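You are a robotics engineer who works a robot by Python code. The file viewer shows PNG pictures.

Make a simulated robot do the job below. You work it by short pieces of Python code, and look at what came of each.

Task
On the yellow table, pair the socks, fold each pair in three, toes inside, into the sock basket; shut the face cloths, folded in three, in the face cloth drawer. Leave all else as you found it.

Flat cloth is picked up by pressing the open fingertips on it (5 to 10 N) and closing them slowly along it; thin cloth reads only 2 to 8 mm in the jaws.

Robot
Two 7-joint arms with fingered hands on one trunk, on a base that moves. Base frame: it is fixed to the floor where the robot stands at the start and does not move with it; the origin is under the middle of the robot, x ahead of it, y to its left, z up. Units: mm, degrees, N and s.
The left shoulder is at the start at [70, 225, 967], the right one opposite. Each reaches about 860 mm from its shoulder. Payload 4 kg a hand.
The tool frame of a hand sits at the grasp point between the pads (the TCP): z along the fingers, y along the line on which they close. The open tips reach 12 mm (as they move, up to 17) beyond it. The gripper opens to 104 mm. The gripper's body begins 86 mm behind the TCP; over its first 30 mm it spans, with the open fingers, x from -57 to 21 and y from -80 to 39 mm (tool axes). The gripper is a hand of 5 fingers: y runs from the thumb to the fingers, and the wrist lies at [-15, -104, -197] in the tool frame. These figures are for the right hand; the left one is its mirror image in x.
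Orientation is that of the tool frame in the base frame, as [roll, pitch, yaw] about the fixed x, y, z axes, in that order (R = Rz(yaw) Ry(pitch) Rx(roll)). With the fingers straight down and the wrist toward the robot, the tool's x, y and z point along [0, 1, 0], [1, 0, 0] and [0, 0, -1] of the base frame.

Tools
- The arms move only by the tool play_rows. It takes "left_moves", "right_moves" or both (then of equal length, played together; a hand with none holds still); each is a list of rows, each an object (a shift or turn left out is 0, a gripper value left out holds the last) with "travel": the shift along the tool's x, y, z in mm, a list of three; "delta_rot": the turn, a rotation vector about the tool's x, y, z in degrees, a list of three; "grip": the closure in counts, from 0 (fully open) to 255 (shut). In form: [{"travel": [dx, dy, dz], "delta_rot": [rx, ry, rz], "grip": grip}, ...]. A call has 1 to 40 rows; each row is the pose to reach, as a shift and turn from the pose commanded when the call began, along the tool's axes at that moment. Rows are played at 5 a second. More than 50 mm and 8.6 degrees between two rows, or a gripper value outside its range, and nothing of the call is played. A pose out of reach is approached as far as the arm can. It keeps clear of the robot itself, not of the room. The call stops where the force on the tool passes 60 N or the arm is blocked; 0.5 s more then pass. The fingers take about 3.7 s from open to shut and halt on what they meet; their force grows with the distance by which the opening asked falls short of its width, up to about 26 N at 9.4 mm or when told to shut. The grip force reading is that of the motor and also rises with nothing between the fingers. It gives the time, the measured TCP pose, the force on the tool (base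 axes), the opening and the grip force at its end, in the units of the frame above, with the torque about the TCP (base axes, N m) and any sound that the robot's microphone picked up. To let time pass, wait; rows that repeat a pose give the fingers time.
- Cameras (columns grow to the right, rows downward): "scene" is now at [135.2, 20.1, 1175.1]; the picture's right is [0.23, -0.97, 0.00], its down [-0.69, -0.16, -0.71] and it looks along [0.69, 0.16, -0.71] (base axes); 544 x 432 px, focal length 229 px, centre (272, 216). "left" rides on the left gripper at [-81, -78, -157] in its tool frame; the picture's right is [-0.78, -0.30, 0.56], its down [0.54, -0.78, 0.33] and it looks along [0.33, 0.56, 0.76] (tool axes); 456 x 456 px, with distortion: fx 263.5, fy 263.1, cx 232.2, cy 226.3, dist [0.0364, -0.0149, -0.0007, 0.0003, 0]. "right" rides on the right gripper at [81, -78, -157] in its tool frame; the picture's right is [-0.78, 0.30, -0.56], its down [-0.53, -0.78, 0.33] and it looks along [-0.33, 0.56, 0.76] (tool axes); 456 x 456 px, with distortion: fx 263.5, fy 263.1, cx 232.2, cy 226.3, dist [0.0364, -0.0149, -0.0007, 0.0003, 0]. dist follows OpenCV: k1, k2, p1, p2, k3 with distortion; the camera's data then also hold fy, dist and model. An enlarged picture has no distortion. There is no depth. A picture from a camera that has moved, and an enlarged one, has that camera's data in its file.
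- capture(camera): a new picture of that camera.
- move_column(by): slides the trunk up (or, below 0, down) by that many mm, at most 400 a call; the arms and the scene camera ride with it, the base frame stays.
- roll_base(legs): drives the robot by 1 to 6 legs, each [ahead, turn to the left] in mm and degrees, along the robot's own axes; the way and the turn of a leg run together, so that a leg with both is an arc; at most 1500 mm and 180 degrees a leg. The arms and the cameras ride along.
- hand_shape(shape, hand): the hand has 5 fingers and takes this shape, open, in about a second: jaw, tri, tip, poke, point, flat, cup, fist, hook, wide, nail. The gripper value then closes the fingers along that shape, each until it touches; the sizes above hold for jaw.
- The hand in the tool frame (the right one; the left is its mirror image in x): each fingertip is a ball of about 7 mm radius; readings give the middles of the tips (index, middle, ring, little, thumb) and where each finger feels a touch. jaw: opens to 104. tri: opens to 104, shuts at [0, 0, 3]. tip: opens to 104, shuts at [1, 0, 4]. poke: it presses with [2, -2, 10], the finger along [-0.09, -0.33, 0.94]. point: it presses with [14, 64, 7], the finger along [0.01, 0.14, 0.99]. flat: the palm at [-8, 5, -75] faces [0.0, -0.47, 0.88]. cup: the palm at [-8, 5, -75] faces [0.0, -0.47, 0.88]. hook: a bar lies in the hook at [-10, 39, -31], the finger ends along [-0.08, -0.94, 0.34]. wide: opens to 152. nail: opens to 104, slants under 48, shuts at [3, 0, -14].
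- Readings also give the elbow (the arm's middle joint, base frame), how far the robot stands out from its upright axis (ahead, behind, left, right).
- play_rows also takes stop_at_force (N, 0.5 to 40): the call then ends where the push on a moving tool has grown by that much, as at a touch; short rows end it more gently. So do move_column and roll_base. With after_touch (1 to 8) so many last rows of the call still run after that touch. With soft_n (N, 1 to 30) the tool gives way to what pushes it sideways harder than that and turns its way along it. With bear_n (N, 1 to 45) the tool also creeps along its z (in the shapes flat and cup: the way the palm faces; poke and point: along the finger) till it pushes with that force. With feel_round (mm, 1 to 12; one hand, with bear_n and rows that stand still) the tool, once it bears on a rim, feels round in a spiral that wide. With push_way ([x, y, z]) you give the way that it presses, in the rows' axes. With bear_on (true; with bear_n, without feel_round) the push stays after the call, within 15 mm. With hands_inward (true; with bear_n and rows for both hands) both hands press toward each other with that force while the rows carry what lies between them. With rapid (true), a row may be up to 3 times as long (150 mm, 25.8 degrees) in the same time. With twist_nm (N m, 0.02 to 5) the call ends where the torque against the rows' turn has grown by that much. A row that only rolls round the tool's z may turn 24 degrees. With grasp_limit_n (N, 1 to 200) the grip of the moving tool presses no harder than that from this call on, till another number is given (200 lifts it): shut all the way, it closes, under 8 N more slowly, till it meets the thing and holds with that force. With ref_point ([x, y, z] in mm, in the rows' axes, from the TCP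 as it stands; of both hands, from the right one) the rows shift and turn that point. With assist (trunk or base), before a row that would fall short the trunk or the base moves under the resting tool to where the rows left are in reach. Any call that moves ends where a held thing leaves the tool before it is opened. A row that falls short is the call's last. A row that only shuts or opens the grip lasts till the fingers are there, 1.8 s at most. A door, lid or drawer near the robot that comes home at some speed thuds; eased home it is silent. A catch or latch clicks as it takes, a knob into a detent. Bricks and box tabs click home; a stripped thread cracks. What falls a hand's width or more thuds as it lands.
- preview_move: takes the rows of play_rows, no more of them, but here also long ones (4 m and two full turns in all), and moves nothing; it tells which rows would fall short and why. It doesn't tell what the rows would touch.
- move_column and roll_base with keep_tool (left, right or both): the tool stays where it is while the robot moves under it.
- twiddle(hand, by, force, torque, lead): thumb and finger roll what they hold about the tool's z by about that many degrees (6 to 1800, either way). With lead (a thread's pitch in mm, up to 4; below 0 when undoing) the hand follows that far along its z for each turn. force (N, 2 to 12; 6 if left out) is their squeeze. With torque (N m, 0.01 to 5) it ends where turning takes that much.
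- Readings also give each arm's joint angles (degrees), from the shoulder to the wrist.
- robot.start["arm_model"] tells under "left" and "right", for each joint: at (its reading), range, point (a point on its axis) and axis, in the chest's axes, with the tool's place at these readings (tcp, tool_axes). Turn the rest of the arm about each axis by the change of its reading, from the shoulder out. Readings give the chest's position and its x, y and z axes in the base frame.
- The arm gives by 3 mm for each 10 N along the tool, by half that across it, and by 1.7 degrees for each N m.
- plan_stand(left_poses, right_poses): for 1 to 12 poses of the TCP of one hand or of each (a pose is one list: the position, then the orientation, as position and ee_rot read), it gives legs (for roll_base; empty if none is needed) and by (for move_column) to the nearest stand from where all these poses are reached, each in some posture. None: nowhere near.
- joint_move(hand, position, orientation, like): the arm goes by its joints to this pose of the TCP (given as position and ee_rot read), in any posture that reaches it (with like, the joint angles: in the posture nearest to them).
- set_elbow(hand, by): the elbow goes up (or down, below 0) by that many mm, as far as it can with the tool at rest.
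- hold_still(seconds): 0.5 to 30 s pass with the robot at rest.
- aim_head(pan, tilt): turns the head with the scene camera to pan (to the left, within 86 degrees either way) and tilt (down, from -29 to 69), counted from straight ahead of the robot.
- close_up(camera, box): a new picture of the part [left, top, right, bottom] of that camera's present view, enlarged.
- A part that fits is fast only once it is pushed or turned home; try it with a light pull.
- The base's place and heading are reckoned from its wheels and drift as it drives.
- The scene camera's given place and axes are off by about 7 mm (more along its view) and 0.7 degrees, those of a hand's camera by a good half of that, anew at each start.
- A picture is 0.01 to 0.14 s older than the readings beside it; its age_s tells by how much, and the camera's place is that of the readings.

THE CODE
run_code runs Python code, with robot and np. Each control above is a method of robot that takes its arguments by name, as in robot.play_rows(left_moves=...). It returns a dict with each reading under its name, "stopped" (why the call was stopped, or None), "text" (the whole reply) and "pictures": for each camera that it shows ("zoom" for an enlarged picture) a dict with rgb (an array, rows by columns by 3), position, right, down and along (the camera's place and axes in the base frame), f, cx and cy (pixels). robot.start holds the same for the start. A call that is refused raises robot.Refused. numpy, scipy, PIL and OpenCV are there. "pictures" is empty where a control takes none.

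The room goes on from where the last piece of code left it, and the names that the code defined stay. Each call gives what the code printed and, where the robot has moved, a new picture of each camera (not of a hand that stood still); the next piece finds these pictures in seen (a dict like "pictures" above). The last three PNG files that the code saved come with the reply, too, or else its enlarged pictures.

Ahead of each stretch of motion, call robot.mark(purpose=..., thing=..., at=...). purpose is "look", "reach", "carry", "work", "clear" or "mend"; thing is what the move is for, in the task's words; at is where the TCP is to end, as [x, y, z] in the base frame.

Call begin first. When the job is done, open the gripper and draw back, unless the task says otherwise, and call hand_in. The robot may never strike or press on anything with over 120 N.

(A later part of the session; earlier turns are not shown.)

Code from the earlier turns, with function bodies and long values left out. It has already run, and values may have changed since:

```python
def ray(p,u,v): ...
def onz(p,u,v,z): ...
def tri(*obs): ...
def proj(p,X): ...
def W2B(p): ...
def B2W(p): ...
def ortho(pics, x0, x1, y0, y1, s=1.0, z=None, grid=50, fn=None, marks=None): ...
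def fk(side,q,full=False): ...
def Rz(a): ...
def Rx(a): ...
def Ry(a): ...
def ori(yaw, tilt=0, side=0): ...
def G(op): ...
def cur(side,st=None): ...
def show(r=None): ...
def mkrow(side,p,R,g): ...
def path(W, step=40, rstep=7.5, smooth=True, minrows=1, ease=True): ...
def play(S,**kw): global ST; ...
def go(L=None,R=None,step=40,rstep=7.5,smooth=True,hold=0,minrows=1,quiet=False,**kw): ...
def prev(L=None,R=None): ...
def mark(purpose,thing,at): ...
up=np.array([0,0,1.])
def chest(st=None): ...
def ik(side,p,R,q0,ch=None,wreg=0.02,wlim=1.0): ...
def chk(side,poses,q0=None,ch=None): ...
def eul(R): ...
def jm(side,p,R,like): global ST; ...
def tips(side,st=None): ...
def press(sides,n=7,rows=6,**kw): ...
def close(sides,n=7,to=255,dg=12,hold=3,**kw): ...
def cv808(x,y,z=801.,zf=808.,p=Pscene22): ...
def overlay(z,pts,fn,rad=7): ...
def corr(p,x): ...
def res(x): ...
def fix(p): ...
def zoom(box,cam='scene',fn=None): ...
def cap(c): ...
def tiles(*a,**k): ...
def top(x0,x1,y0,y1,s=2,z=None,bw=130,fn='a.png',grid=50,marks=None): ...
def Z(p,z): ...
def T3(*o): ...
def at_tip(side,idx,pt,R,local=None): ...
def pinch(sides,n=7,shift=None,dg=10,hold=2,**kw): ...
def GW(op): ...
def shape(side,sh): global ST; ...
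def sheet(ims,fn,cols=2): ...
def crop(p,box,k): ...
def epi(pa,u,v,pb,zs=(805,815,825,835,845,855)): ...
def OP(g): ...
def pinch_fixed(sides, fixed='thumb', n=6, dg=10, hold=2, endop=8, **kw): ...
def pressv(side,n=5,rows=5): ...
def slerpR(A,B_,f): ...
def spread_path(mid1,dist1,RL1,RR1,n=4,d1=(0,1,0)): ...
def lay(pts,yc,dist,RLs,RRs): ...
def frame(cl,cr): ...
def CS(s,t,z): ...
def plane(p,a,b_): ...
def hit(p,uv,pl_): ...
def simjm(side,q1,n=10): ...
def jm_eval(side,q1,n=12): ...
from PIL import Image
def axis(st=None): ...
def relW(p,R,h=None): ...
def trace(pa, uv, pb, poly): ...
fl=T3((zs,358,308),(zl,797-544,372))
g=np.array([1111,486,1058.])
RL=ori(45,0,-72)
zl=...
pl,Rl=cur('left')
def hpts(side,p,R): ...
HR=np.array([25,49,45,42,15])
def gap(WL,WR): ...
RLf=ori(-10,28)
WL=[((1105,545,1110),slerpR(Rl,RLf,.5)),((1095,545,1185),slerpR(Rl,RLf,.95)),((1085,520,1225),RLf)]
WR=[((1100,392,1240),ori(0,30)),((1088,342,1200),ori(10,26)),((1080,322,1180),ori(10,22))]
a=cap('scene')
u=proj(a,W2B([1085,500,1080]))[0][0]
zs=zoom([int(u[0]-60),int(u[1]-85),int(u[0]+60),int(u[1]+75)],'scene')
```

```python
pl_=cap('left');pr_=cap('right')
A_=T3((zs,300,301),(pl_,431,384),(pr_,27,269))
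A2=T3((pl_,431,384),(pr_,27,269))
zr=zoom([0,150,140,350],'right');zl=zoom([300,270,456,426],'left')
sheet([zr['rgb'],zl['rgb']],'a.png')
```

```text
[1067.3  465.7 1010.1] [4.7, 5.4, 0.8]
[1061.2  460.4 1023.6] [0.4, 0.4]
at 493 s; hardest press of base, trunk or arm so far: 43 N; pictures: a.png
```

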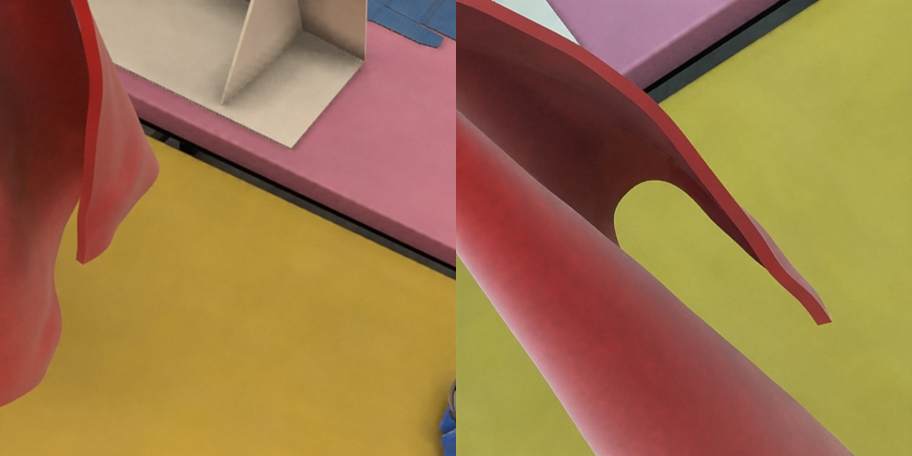

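```python
pl,Rl=cur('left');pr,Rr=cur('right');A_=np.array([1063,462,1020.])
pL=np.array([1100,600,1235.]);yw=20;RR=ori(-50,0,72)
An=pL+Rz(yw+10)@(A_-pl);g=An+RR[:,2]*18+[0,0,25];pre=g-RR[:,2]*100
print(An,g,pre)
WL=[(pL,ori(yw,28))];WR=[(pre,RR,G(44))]
chk('left',[w[:2] for w in WL]);chk('right',[((pr+pre)/2,slerpR(Rr,RR,.5)),(pre,RR),(g,RR)]);gap(WL,WR)
r=prev(WL,WR)
if 'every row' in r['text']:
    mark('reach','red face cloth corner',g)
    r=go(L=WL,R=WR,step=30,hold=3)
    a=cap('scene');u=proj(a,W2B(An+[0,0,40]))[0][0]
    zs=zoom([int(u[0]-50),int(u[1]-45),int(u[0]+50),int(u[1]+45)],'scene');pl_=cap('left');pr_=cap('right')
    u=proj(pr_,W2B(An+[0,0,30]))[0][0];print(u)
    zr=zoom([max(0,int(u[0]-100)),max(0,int(u[1]-100)),max(0,int(u[0]-100))+200,max(0,int(u[1]-100))+200],'right')
    zl=zoom([300,270,456,426],'left')
    sheet([zs['rgb'],zr['rgb'],zl['rgb']],'a.png',cols=3)
```

```text
[1109.   538.6 1030.4] [1122.1  549.6 1049.8] [1049.2  488.5 1080.7]
left [1100.  600. 1235.] q [ 100   17  -77   92   33 -102   79] err 0.0 margin 13 elbow [ 832.  836. 1275.]
right [1047.  389. 1125.] q [ 40  32 -24 124  23 -80  80] err 0.0 margin 20 elbow [ 723.  138. 1010.]
right [1049.  488. 1081.] q [ 25   8 -34 120 -21 -73 113] err 0.0 margin 24 elbow [677. 270. 925.]
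right [1122.  550. 1050.] q [ 32   0 -37  98 -27 -63 120] err 0.0 margin 23 elbow [714. 316. 946.]
gap,dist [(81, 236), (70, 228), (62, 220), (56, 214), (53, 208), (55, 204), (61, 200), (71, 198), (84, 196), (99, 197), (102, 197)]
every row is in reach
left fingertips at the last pose, as now bent (base frame): [[848.0, 937.0, 1237.0], [836.0, 949.0, 1238.0], [822.0, 959.0, 1237.0], [809.0, 969.0, 1250.0], [834.0, 931.0, 1232.0]]
right fingertips at the last pose, as now bent (base frame): [[853.0, 803.0, 1086.0], [850.0, 799.0, 1070.0], [846.0, 790.0, 1055.0], [839.0, 776.0, 1045.0], [801.0, 830.0, 1081.0]]
t 496.6 stopped: None
  left [1100.3  600.1 1235.2] yaw 20 z [0.44, 0.15, -0.89] F [0.6 0.2 1.5] open 6.1 gf 14.1 q [96, 16, -72, 92, 29, -104, 75]
  right [1050.   489.9 1082.2] yaw -51 z [0.73, 0.61, -0.31] F [-1.5 -0.6 -0.2] open 42.1 gf 0.1 q [28, 12, -38, 120, -20, -76, 119]
[181.2 289.2]
at 498 s; hardest press of base, trunk or arm so far: 43 N; pictures: scene, right, left, a.png
```

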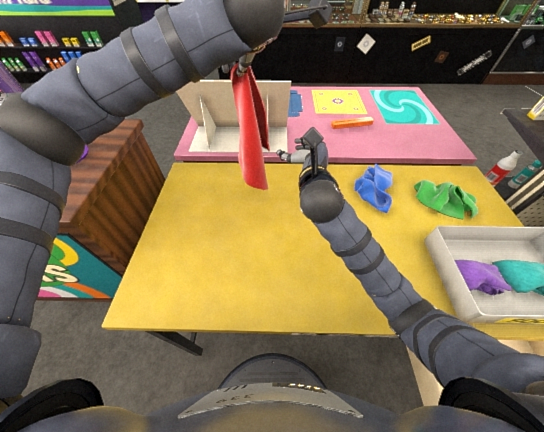

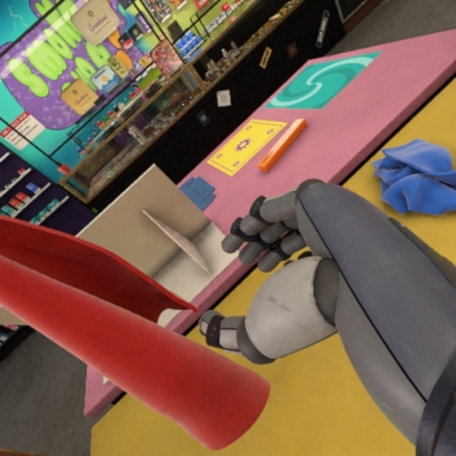

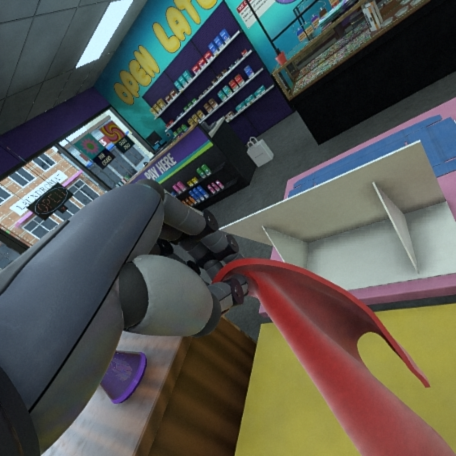

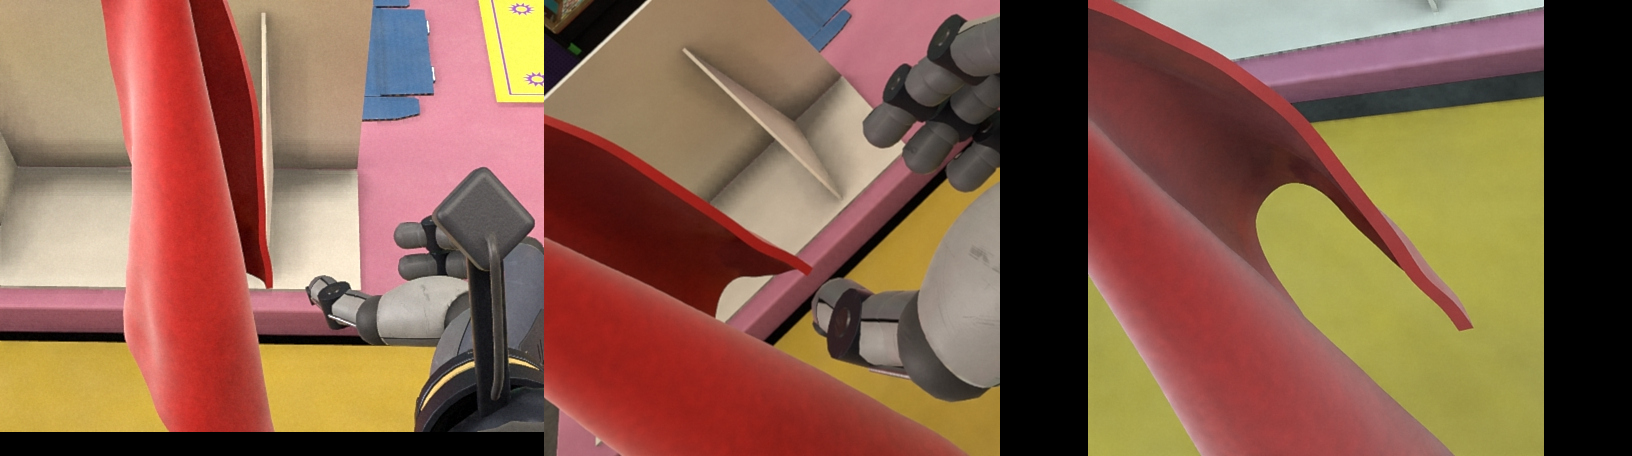

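```python
A_=T3((zs,269,287),(zr,811-544,271),(zl,1466-1088,329))
T3((zr,811-544,271),(zl,1466-1088,329));T3((zs,269,287),(zr,811-544,271))
polyL=[(1466-1088,329),(1440-1088,297),(1412-1088,265),(1385-1088,225),(1340-1088,170),(1290-1088,105),(1230-1088,62)]
for uv in [(760-544,238),(700-544,200),(620-544,155)]:
    print('AB',trace(zr,uv,zl,polyL))
polyL2=[(1466-1088,329),(1430-1088,280),(1400-1088,255),(1360-1088,222),(1325-1088,192),(1290-1088,184),(1262-1088,205),(1257-1088,230)]
for uv in [(770-544,275),(735-544,279),(718-544,305)]:
    print('AD',trace(zr,uv,zl,polyL2))
```

```text
[1112.4  541.7 1024.1] [2.0, 3.6, 4.5]
[1109.5  539.6 1029.5] [3.6, 3.6]
[1110.4  543.6 1025.9] [1.8, 1.8]
AB (0.0, array([1162.6,  563.7, 1023. ]), array([266. , 187.1]))
AB (0.0, array([1170.1,  567.6, 1059.7]), array([214.1, 120.7]))
AB (0.0, array([1157.3,  566.2, 1110.2]), array([160.6,  75.3]))
AD (0.2, array([1178.7,  584. ,  987.8]), array([240.6, 195.1]))
AD (0.0, array([1173.5,  594.3, 1007.1]), array([198.1, 186.9]))
AD (0.0, array([1157.2,  603.1, 1014.9]), array([171.6, 217.1]))
at 498 s; hardest press of base, trunk or arm so far: 43 N; pictures: none, as the robot has not moved
```

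```python
for uv in [(760-544,238),(700-544,200),(620-544,155)]:
    print('AB',trace(zr,uv,zs,[(269,287),(263,245),(261,190),(255,120),(240,50)]))
for uv in [(770-544,275),(735-544,279)]:
    print('AD',trace(zr,uv,zs,[(269,287),(258,278),(246,272),(235,265)]))
```

```text
AB (0.2, array([1115.5,  546.3, 1056.7]), array([262.6, 233.6]))
AB (0.4, array([1114.2,  546.9, 1090.7]), array([260.2, 180.3]))
AB (0.2, array([1112.2,  548.9, 1127.5]), array([254.5, 117.6]))
AD (1.4, array([1131.4,  564.2, 1024.9]), array([235., 265.]))
AD (12.6, array([1102.3,  562.2, 1052.5]), array([235., 265.]))
at 498 s; hardest press of base, trunk or arm so far: 43 N; pictures: none, as the robot has not moved
```

```python
g=np.array([1126,556,1047.]);RR=ori(-47,0,72)
mark('reach','red face cloth corner',g)
go(R=[(g-RR[:,2]*45,RR),(g,RR,G(36))],step=28)
zl=zoom([80,190,280,390],'right')
close(['right'],n=0,grasp_limit_n=14,dg=14,hold=2)
zl2=zoom([80,190,280,390],'right')
sheet([zl['rgb'],zl2['rgb']],'a.png')
print(np.linalg.norm(cur('left')[0]-cur('right')[0]))
```

```text
t 499.4 stopped: None
  left [1100.1  599.8 1235.2] yaw 20 z [0.44, 0.15, -0.89] F [ 0.8 -0.3  1.9] open 6.1 gf 14.2 q [96, 16, -72, 92, 29, -104, 75]
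  right [1125.6  555.9 1047.3] yaw -47 z [0.69, 0.65, -0.31] F [-1.3 -1.5  1.7] open 35.3 gf 0.1 q [39, 8, -46, 97, -20, -64, 129]
t 502.8 stopped: None
  left [1100.3  599.9 1235.1] yaw 20 z [0.44, 0.15, -0.89] F [-0.4 -0.1  1.8] open 6.1 gf 13.8 q [96, 16, -72, 92, 29, -104, 75]
  right [1125.7  555.6 1047.3] yaw -47 z [0.69, 0.65, -0.31] F [-1.1 -1.1  1.7] open 9.5 gf 14.0 q [39, 8, -46, 97, -20, -64, 129]
194.61890966707213
at 503 s; hardest press of base, trunk or arm so far: 43 N; pictures: scene, right, a.png
```

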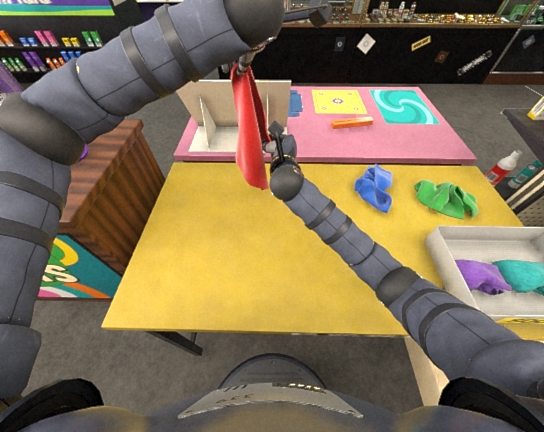

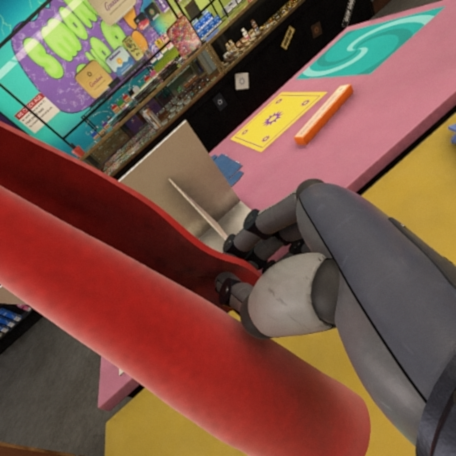

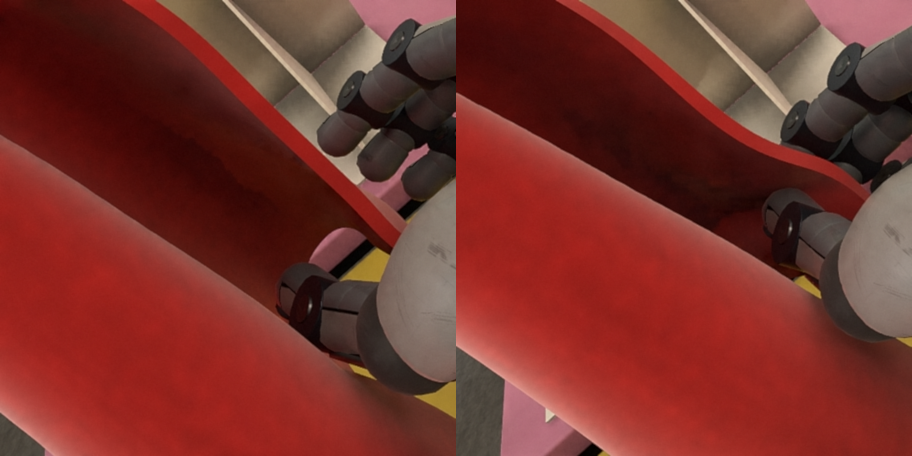

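```python
RL1,RR1=ori(-6,28),ori(6,28)
WL,WR=spread_path([1062,430,1090],215,RL1,RR1)
gap(WL,WR);chk('left',WL);chk('right',WR)
r=prev(WL,WR)
if 'every row' in r['text']:
    mark('work','red face cloth',(WL[-1][0]+WR[-1][0])/2)
    r=go(L=WL,R=WR,step=30,hold=2)
    a=cap('scene');u=proj(a,W2B([1062,430,960]))[0][0]
    zs=zoom([int(u[0]-85),int(u[1]-75),int(u[0]+85),int(u[1]+60)],'scene')
    Image.fromarray(zs['rgb']).resize((1088,864),Image.LANCZOS).save('a.png')
```

```text
gap,dist [(93, 196), (92, 198), (91, 199), (83, 201), (69, 202), (57, 205), (46, 206), (37, 208), (34, 211), (33, 213), (33, 215), (34, 215)]
left [1089.  591. 1214.] q [ 96  20 -75  98  32 -99  77] err 0.0 margin 16 elbow [ 830.  852. 1254.]
left [1079.  584. 1179.] q [ 94  24 -78 104  32 -93  78] err 0.0 margin 22 elbow [ 824.  873. 1239.]
left [1071.  567. 1133.] q [ 90  26 -82 108  28 -86  80] err 0.0 margin 29 elbow [ 821.  882. 1216.]
left [1062.  538. 1090.] q [ 86  25 -85 109  23 -80  81] err 0.0 margin 35 elbow [ 823.  876. 1194.]
right [1112.  491. 1043.] q [ 43  23 -49 106  -7 -65 112] err 0.0 margin 38 elbow [744. 191. 996.]
right [1096.  424. 1053.] q [ 48  37 -51 113   7 -65  95] err 0.0 margin 31 elbow [ 737.  118. 1043.]
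right [1079.  366. 1073.] q [ 55  48 -53 117  20 -65  77] err 0.0 margin 27 elbow [ 724.   69. 1094.]
right [1062.  322. 1090.] q [ 62  56 -56 120  29 -66  57] err 0.0 margin 24 elbow [ 709.   42. 1132.]
every row is in reach
left fingertips at the last pose, as now bent (base frame): [[833.0, 860.0, 1092.0], [828.0, 876.0, 1093.0], [819.0, 891.0, 1092.0], [812.0, 905.0, 1105.0], [817.0, 861.0, 1087.0]]
right fingertips at the last pose, as now bent (base frame): [[900.0, 670.0, 1092.0], [906.0, 655.0, 1092.0], [910.0, 638.0, 1093.0], [912.0, 623.0, 1105.0], [890.0, 660.0, 1089.0]]
t 506.6 stopped: None
  left [1062.   537.8 1089.8] yaw -6 z [0.47, -0.04, -0.88] F [-1.  -0.3  0.7] open 6.0 gf 13.9 q [80, 24, -79, 109, 21, -82, 76]
  right [1061.2  322.7 1090.1] yaw 6 z [0.47, 0.05, -0.88] F [-1.7 -0.6 -0.4] open 5.6 gf 14.0 q [63, 56, -57, 120, 29, -66, 58]
at 507 s; hardest press of base, trunk or arm so far: 43 N; pictures: scene, right, left, a.png
```

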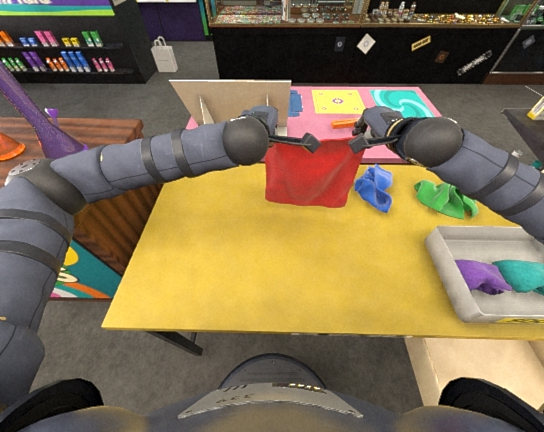

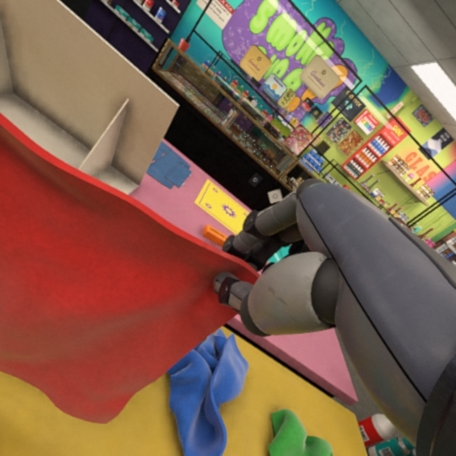

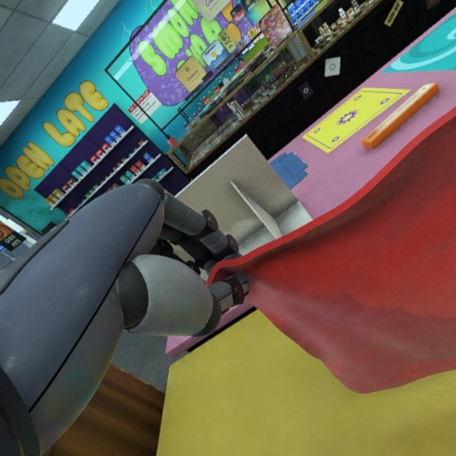

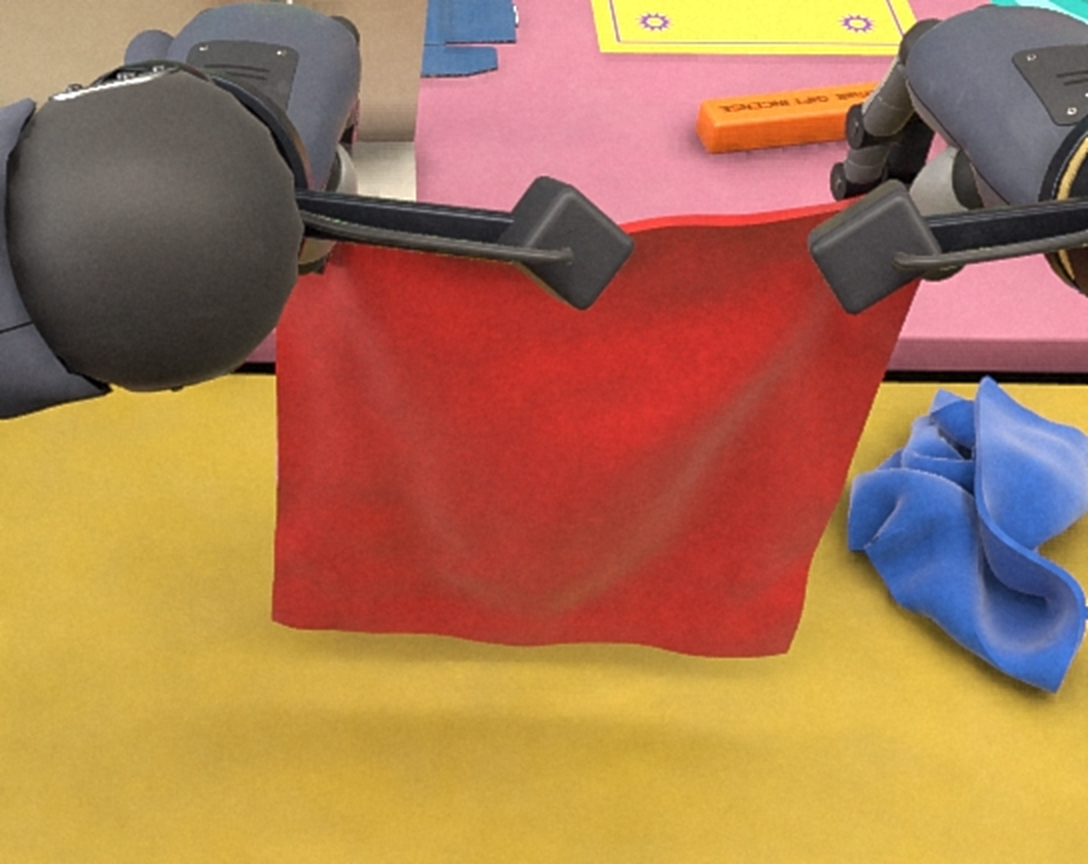

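```python
YC=430
WL,WR=lay([(1085,1062),(1058,1030),(998,978),(933,920),(878,870),(832,840)],YC,220,(RL1,ori(-4,30)),(RR1,ori(4,30)))
gap(WL,WR)
r=prev(WL,WR)
if 'every row' in r['text']:
    mark('work','red face cloth',(832,YC,840))
    r=go(L=WL,R=WR,step=28)
    T=top(780,1140,250,610,s=2.4,fn='a.png')
```

```text
gap,dist [(36, 218), (36, 220), (35, 220), (34, 220), (34, 220), (33, 220), (32, 220), (31, 220), (30, 220), (29, 220), (29, 220)]
every row is in reach
left fingertips at the last pose, as now bent (base frame): [[616.0, 784.0, 842.0], [610.0, 800.0, 843.0], [601.0, 814.0, 843.0], [593.0, 829.0, 855.0], [600.0, 785.0, 838.0]]
right fingertips at the last pose, as now bent (base frame): [[685.0, 591.0, 842.0], [690.0, 575.0, 842.0], [692.0, 557.0, 842.0], [695.0, 542.0, 854.0], [675.0, 581.0, 838.0]]
t 513.4 stopped: None
  left [832.  538.6 840.4] yaw -4 z [0.5, -0.04, -0.87] F [-0.2 -0.3  2.2] open 6.0 gf 13.5 q [47, 22, -110, 123, -29, -103, 100]
  right [832.3 320.1 839.9] yaw 4 z [0.5, 0.03, -0.87] F [-1.6  0.7  1.5] open 5.6 gf 13.8 q [10, 65, -73, 135, -45, -67, 98]
at 514 s; hardest press of base, trunk or arm so far: 43 N; pictures: scene, right, left, a.png
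```

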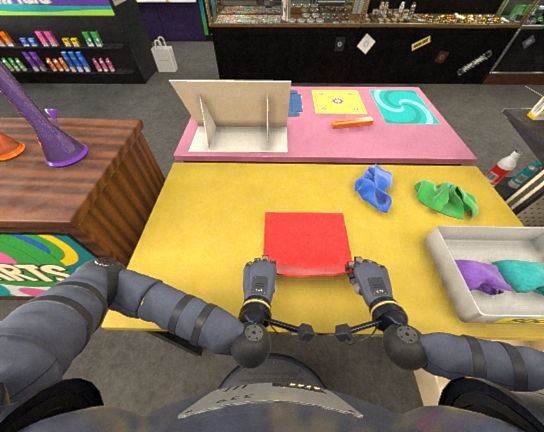

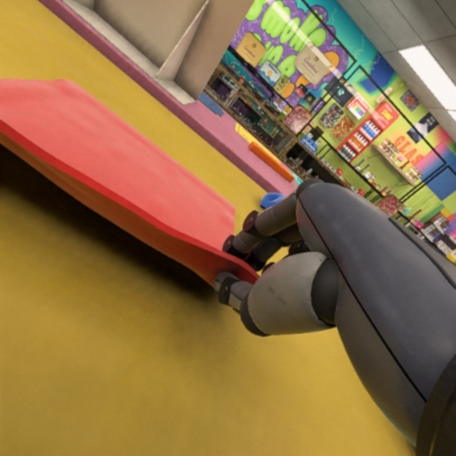

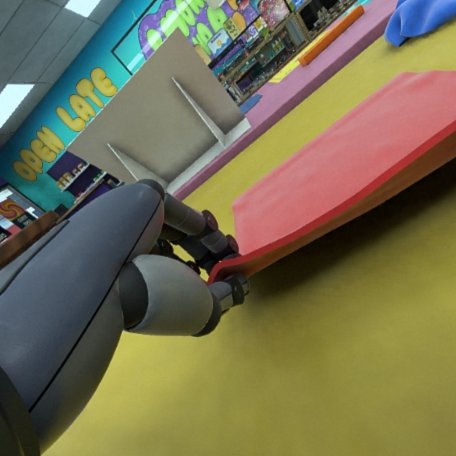

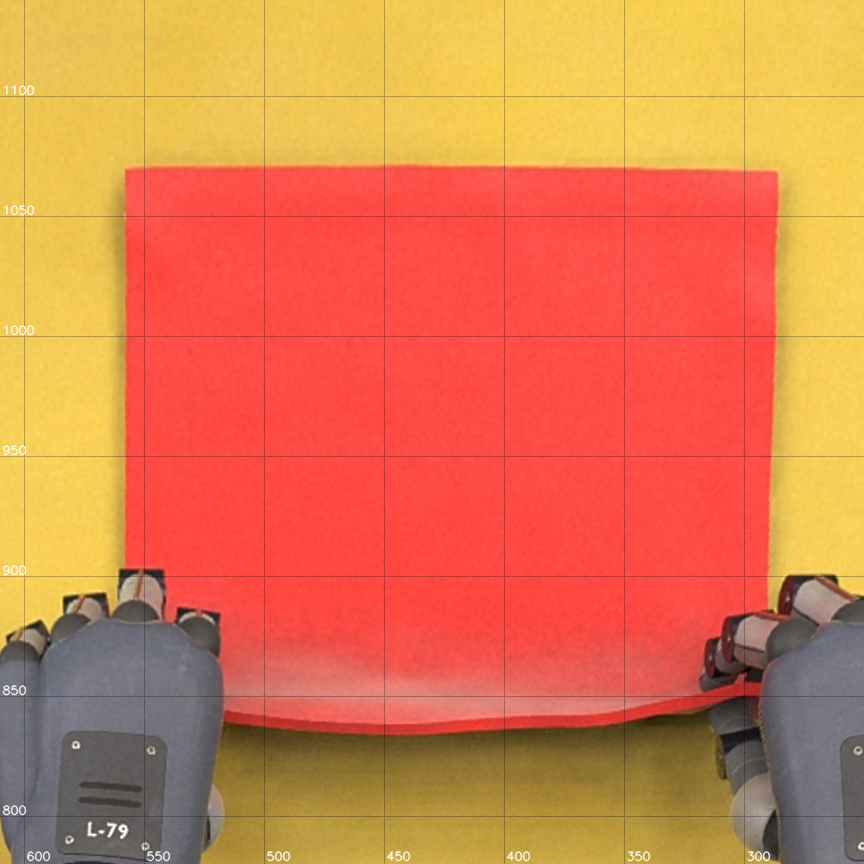

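```python
import linecache
fn=go.__code__.co_filename;print(fn, lay.__code__.co_filename, frame.__code__.co_filename, trace.__code__.co_filename)
ks=[k for k in linecache.cache if k[:4]==fn[:4]];print(len(ks),ks[-40:])
```

```text
code9 code87 code88 code142
154 ['code114', 'code115', 'code116', 'code117', 'code118', 'code119', 'code120', 'code121', 'code122', 'code123', 'code124', 'code125', 'code126', 'code127', 'code128', 'code129', 'code130', 'code131', 'code132', 'code133', 'code134', 'code135', 'code136', 'code137', 'code138', 'code139', 'code140', 'code141', 'code142', 'code143', 'code144', 'code145', 'code146', 'code147', 'code148', 'code149', 'code150', 'code151', 'code152', 'code153']
at 514 s; hardest press of base, trunk or arm so far: 43 N; pictures: none, as the robot has not moved
```

```python
Pf,e1,e2,ang=frame((1069,565),(1068,295));print(Pf,ang)
def fold1(w=110,ds=0):
    K=[(228,862,8),(187,877,-8),(145,864,-22),(119+ds,836,-32)]
    WL=[(CS(s,w,z),ori(ang-3,t,-6)) for s,z,t in K];WR=[(CS(s,-w,z),ori(ang+3,t,6)) for s,z,t in K]
    return WL,WR
WL,WR=fold1();gap(WL,WR)
r=prev(L=WL,R=WR)
if 'every row' in r['text']:
    mark('work','red face cloth',CS(119,0,836))
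    go(L=WL,R=WR,step=16,rstep=5.5,hold=1)
    T=top(780,1140,250,610,s=2.4,z=808,fn='a.png')
```

```text
[1068.5  430.     0. ] -0.21220562048812266
gap,dist [(31, 219), (38, 220), (46, 220), (52, 220), (50, 220), (48, 220), (45, 220), (43, 220), (41, 220), (40, 220)]
every row is in reach
left fingertips at the last pose, as now bent (base frame): [[722.0, 824.0, 827.0], [716.0, 840.0, 827.0], [709.0, 855.0, 830.0], [712.0, 874.0, 838.0], [711.0, 826.0, 837.0]]
right fingertips at the last pose, as now bent (base frame): [[791.0, 629.0, 828.0], [796.0, 613.0, 828.0], [800.0, 596.0, 831.0], [813.0, 584.0, 838.0], [784.0, 621.0, 837.0]]
t 516.9 stopped: None
  left [949.5 540.2 836. ] yaw 0 z [-0.53, -0.08, -0.85] F [ 0.1 -0.3 -2.1] open 5.9 gf 14.4 q [60, 17, -76, 82, 60, -84, 61]
  right [949.1 321.3 836.7] yaw -0 z [-0.53, 0.08, -0.84] F [-0.3  0.9  0.3] open 5.5 gf 14.5 q [53, 45, -65, 93, 65, -81, 44]
at 517 s; hardest press of base, trunk or arm so far: 43 N; pictures: scene, right, left, a.png
```

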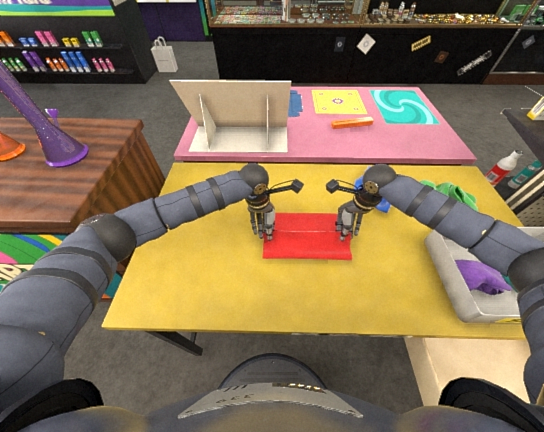

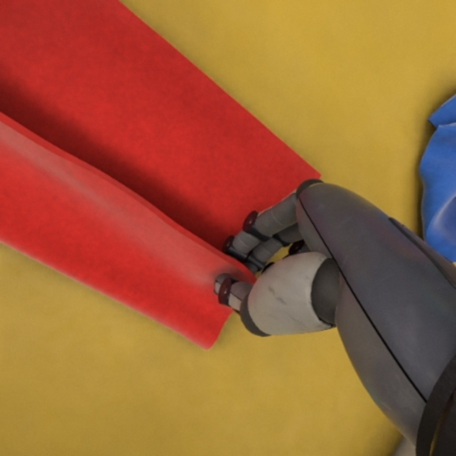

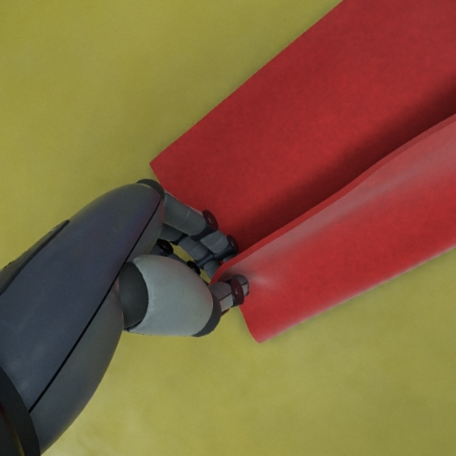

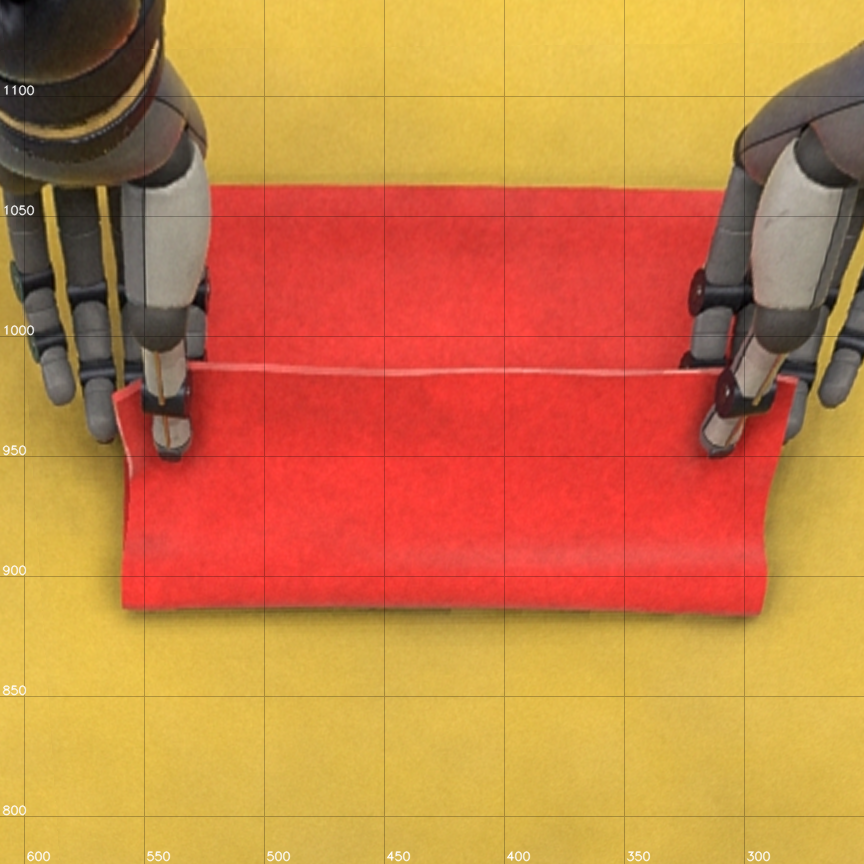

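```python
pl,Rl=cur('left');pr,Rr=cur('right');g=G(42)
Pf,e1,e2,ang=frame((1067,560),(1065,292))
RL=ori(ang,1.5,-3);RR=ori(ang,1.5,3)
mark('reach','red face cloth far edge',CS(34,0,816))
WL=[(pl+16*e1+2*up,Rl,G(28)),(pl+42*e1+28*up,ori(ang,-14,-4),G(40)),(CS(48,108,858),ori(ang,-2,-3),g),(CS(34,108,840),RL,g)]
WR=[(pr+16*e1+2*up,Rr,G(28)),(pr+42*e1+28*up,ori(ang,-14,4),G(40)),(CS(48,-108,858),ori(ang,-2,3),g),(CS(34,-108,840),RR,g)]
gap(WL,WR)
go(L=WL,R=WR,step=16,rstep=6)
a=ortho(cap('left'),860,1110,400,600,s=2.6,grid=20,fn='a.png',marks=tips('left'),z=804.5)
a=ortho(cap('right'),860,1110,250,450,s=2.6,grid=20,fn='b.png',marks=tips('right'),z=804.5)
sheet([np.array(Image.open('a.png')),np.array(Image.open('b.png'))],'a.png');import os;os.remove('b.png')
print(tips('left'),tips('right'))
```

```text
gap,dist [(40, 219), (40, 219), (40, 219), (40, 219), (40, 219), (39, 219), (35, 219), (30, 219), (25, 218), (21, 216), (21, 216)]
t 520.0 stopped: None
  left [1033.1  534.6  840. ] yaw -1 z [0.02, -0.05, -1.0] F [0.4 0.2 0.2] open 42.6 gf 0.0 q [61, 18, -84, 89, 27, -71, 77]
  right [1030.8  318.3  839.6] yaw -1 z [0.02, 0.05, -1.0] F [-0.7  0.7  0.7] open 41.8 gf 0.0 q [48, 48, -66, 101, 31, -61, 60]
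[[1061.2  528.9  837.4]
 [1061.3  545.4  835.7]
 [1061.7  561.   837.8]
 [1064.7  578.1  850.5]
 [1004.5  535.4  836.6]] [[1058.7  323.8  836.4]
 [1057.8  308.   835.6]
 [1058.3  290.2  838.5]
 [1060.1  275.4  850.3]
 [1003.   318.3  836.2]]
at 520 s; hardest press of base, trunk or arm so far: 43 N; pictures: scene, right, left, a.png
```

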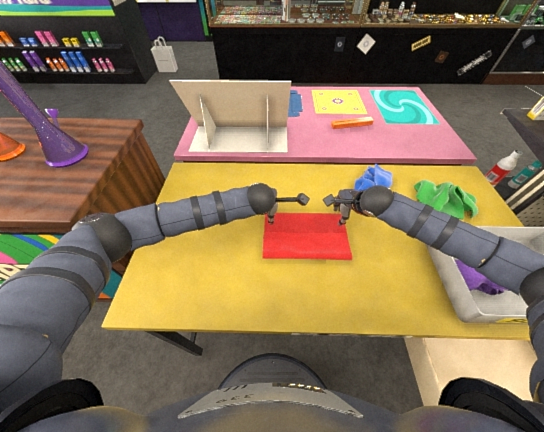

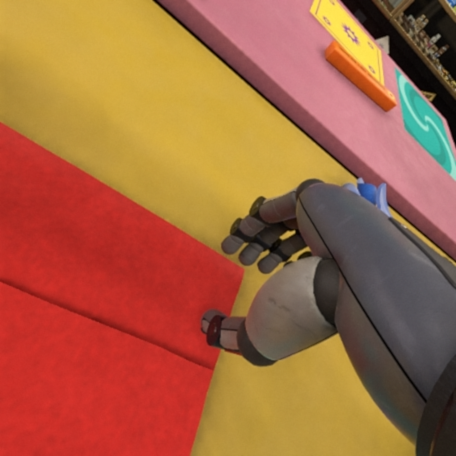

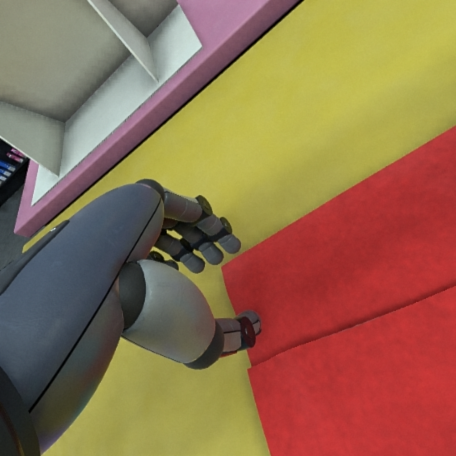

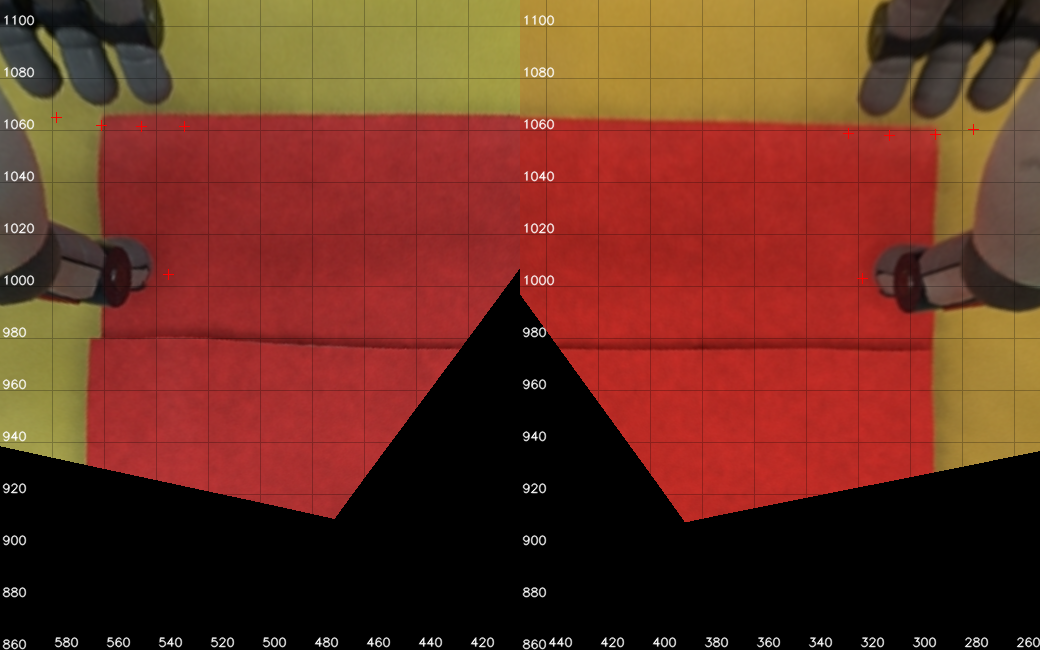

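```python
pl,_=cur('left');pr,_=cur('right');g=G(44)
go(L=[(Z(pl+[-4,0,0],818),RL,g)],R=[(Z(pr+[-6.5,0,0],818),RR,g)],step=12,quiet=True)
r=press(['left','right'],n=8,rows=5)
r=pinch(['left','right'],n=8,shift={'left':-10,'right':-10},grasp_limit_n=16)
sheet([zoom([150,190,330,370],'left')['rgb'],zoom([130,190,310,370],'right')['rgb']],'a.png')
T=top(820,1120,250,610,s=2,z=807,fn='c.png',marks=np.vstack([tips('left')[[0,4]],tips('right')[[0,4]]]))
```

```text
t 522.2 stopped: None
  left [1028.9  533.7  814.7] yaw -1 z [0.03, -0.05, -1.0] F [-2.   2.2  8.4] open 43.1 gf 0.1 q [59, 18, -85, 86, 24, -69, 78]
  right [1024.4  318.2  814.9] yaw -1 z [0.03, 0.05, -1.0] F [-0.9  0.1  8.5] open 43.4 gf 0.1 q [45, 47, -67, 99, 28, -58, 61]
t 525.5 stopped: None
  left [1020.8  533.7  813.3] yaw -1 z [0.04, -0.05, -1.0] F [ 3.6 -1.2 10. ] open 11.5 gf 16.0 q [58, 18, -85, 89, 22, -70, 79]
  right [1016.5  319.3  813.3] yaw -0 z [0.04, 0.05, -1.0] F [1.5 0.9 9. ] open 11.1 gf 15.9 q [44, 48, -66, 101, 26, -58, 62]
at 525 s; hardest press of base, trunk or arm so far: 43 N; pictures: scene, right, left, a.png, c.png
```

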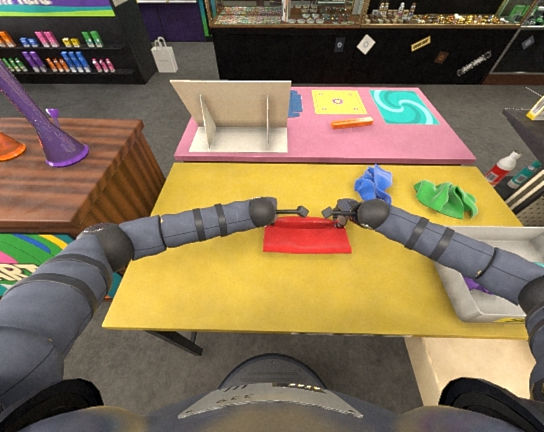

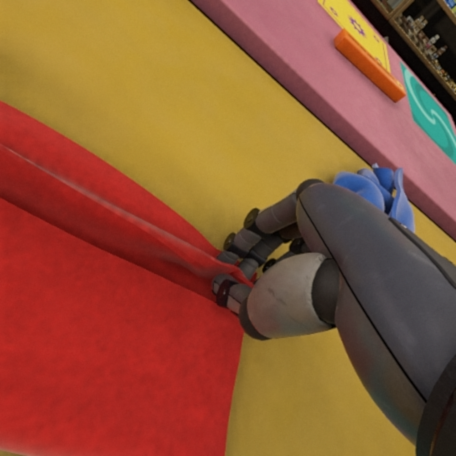

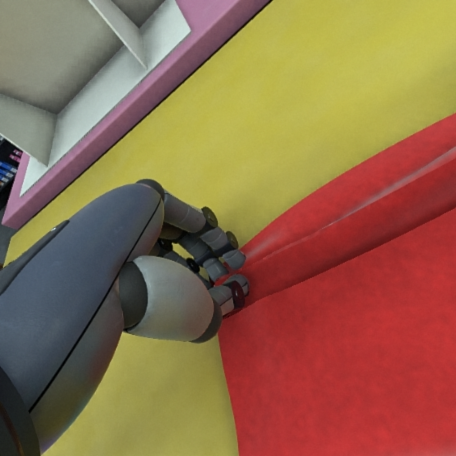

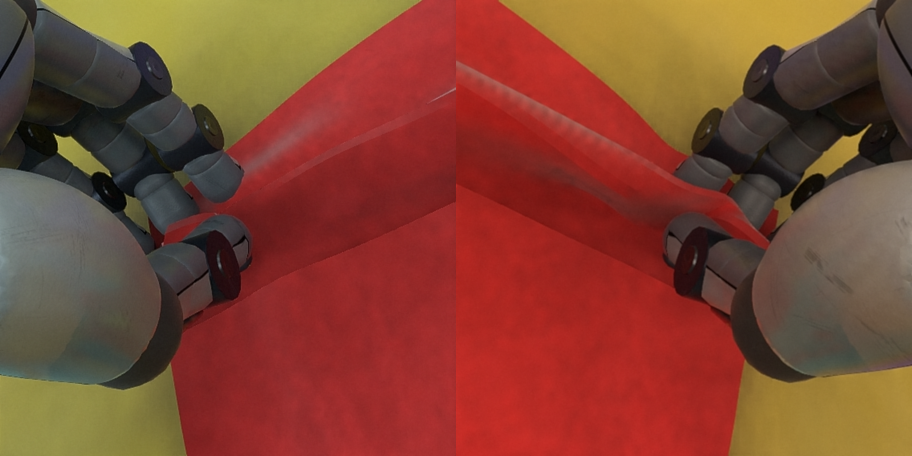

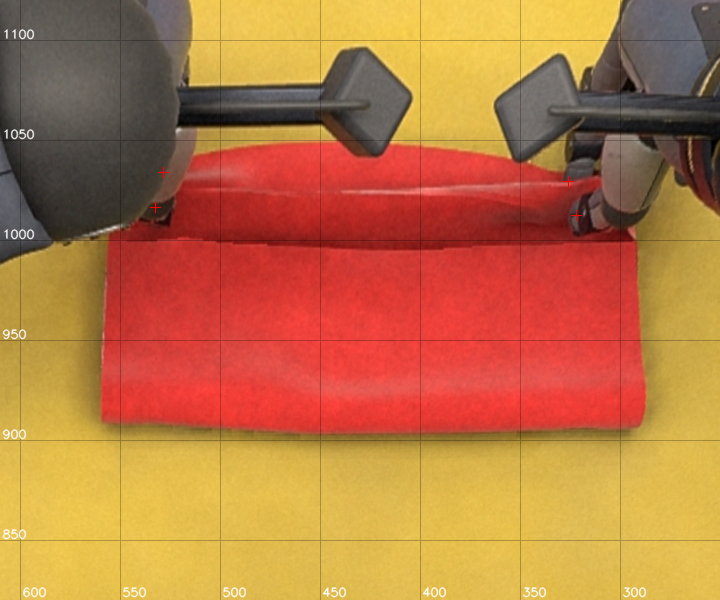

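```python
pl,Rl=cur('left');pr,Rr=cur('right')
K=[((-6,0,14),10),((-22,0,25),22),((-42,0,19),34)]
WL=[(pl+d,ori(-2,t,-3)) for d,t in K];WR=[(pr+d,ori(2,t,3)) for d,t in K]
gap(WL,WR);r=prev(L=WL,R=WR)
if 'every row' in r['text']:
    mark('work','red face cloth',(WL[-1][0]+WR[-1][0])/2)
    go(L=WL,R=WR,step=12,rstep=5)
    z1=[zoom([150,170,370,390],'left')['rgb'],zoom([90,170,310,390],'right')['rgb']]
    pl,Rl=cur('left');pr,Rr=cur('right')
    K=[((-10,0,3),34,30),((-18,0,14),28,44),((-12,0,40),12,56)]
    mark('clear','red face cloth',(pl+pr)/2+[-12,0,40])
    go(L=[(pl+d,ori(-2,t,-3),G(o)) for d,t,o in K],R=[(pr+d,ori(2,t,3),G(o)) for d,t,o in K],step=12,hold=1)
    sheet(z1+[zoom([150,170,370,390],'left')['rgb'],zoom([90,170,310,390],'right')['rgb']],'a.png')
    T=top(820,1120,250,610,s=2,z=812,fn='c.png')
```

```text
gap,dist [(22, 214), (27, 214), (28, 214), (29, 214), (30, 214), (30, 214)]
every row is in reach
left fingertips at the last pose, as now bent (base frame): [[757.0, 829.0, 831.0], [750.0, 845.0, 830.0], [741.0, 859.0, 830.0], [731.0, 874.0, 840.0], [738.0, 828.0, 824.0]]
right fingertips at the last pose, as now bent (base frame): [[820.0, 637.0, 830.0], [825.0, 621.0, 830.0], [827.0, 604.0, 830.0], [829.0, 587.0, 840.0], [806.0, 627.0, 824.0]]
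t 527.6 stopped: None
  left [977.5 534.3 826.6] yaw -4 z [0.55, -0.07, -0.84] F [ 0.4 -1.3  0.9] open 8.8 gf 16.0 q [47, 23, -95, 103, -26, -78, 99]
  right [972.7 318.3 827.2] yaw 4 z [0.55, 0.07, -0.83] F [-2.4  0.1  2. ] open 8.4 gf 16.2 q [18, 54, -60, 114, -34, -49, 94]
t 530.4 stopped: None
  left [964.9 534.1 866.6] yaw -3 z [0.2, -0.06, -0.98] F [-1.2  0.8 -0.1] open 54.5 gf 0.1 q [55, 24, -85, 110, 8, -82, 85]
  right [961.3 318.3 866.6] yaw 3 z [0.2, 0.06, -0.98] F [-0.2 -0.   1.1] open 56.8 gf 0.1 q [34, 58, -61, 122, 13, -61, 70]
at 530 s; hardest press of base, trunk or arm so far: 43 N; pictures: scene, right, left, a.png, c.png
```

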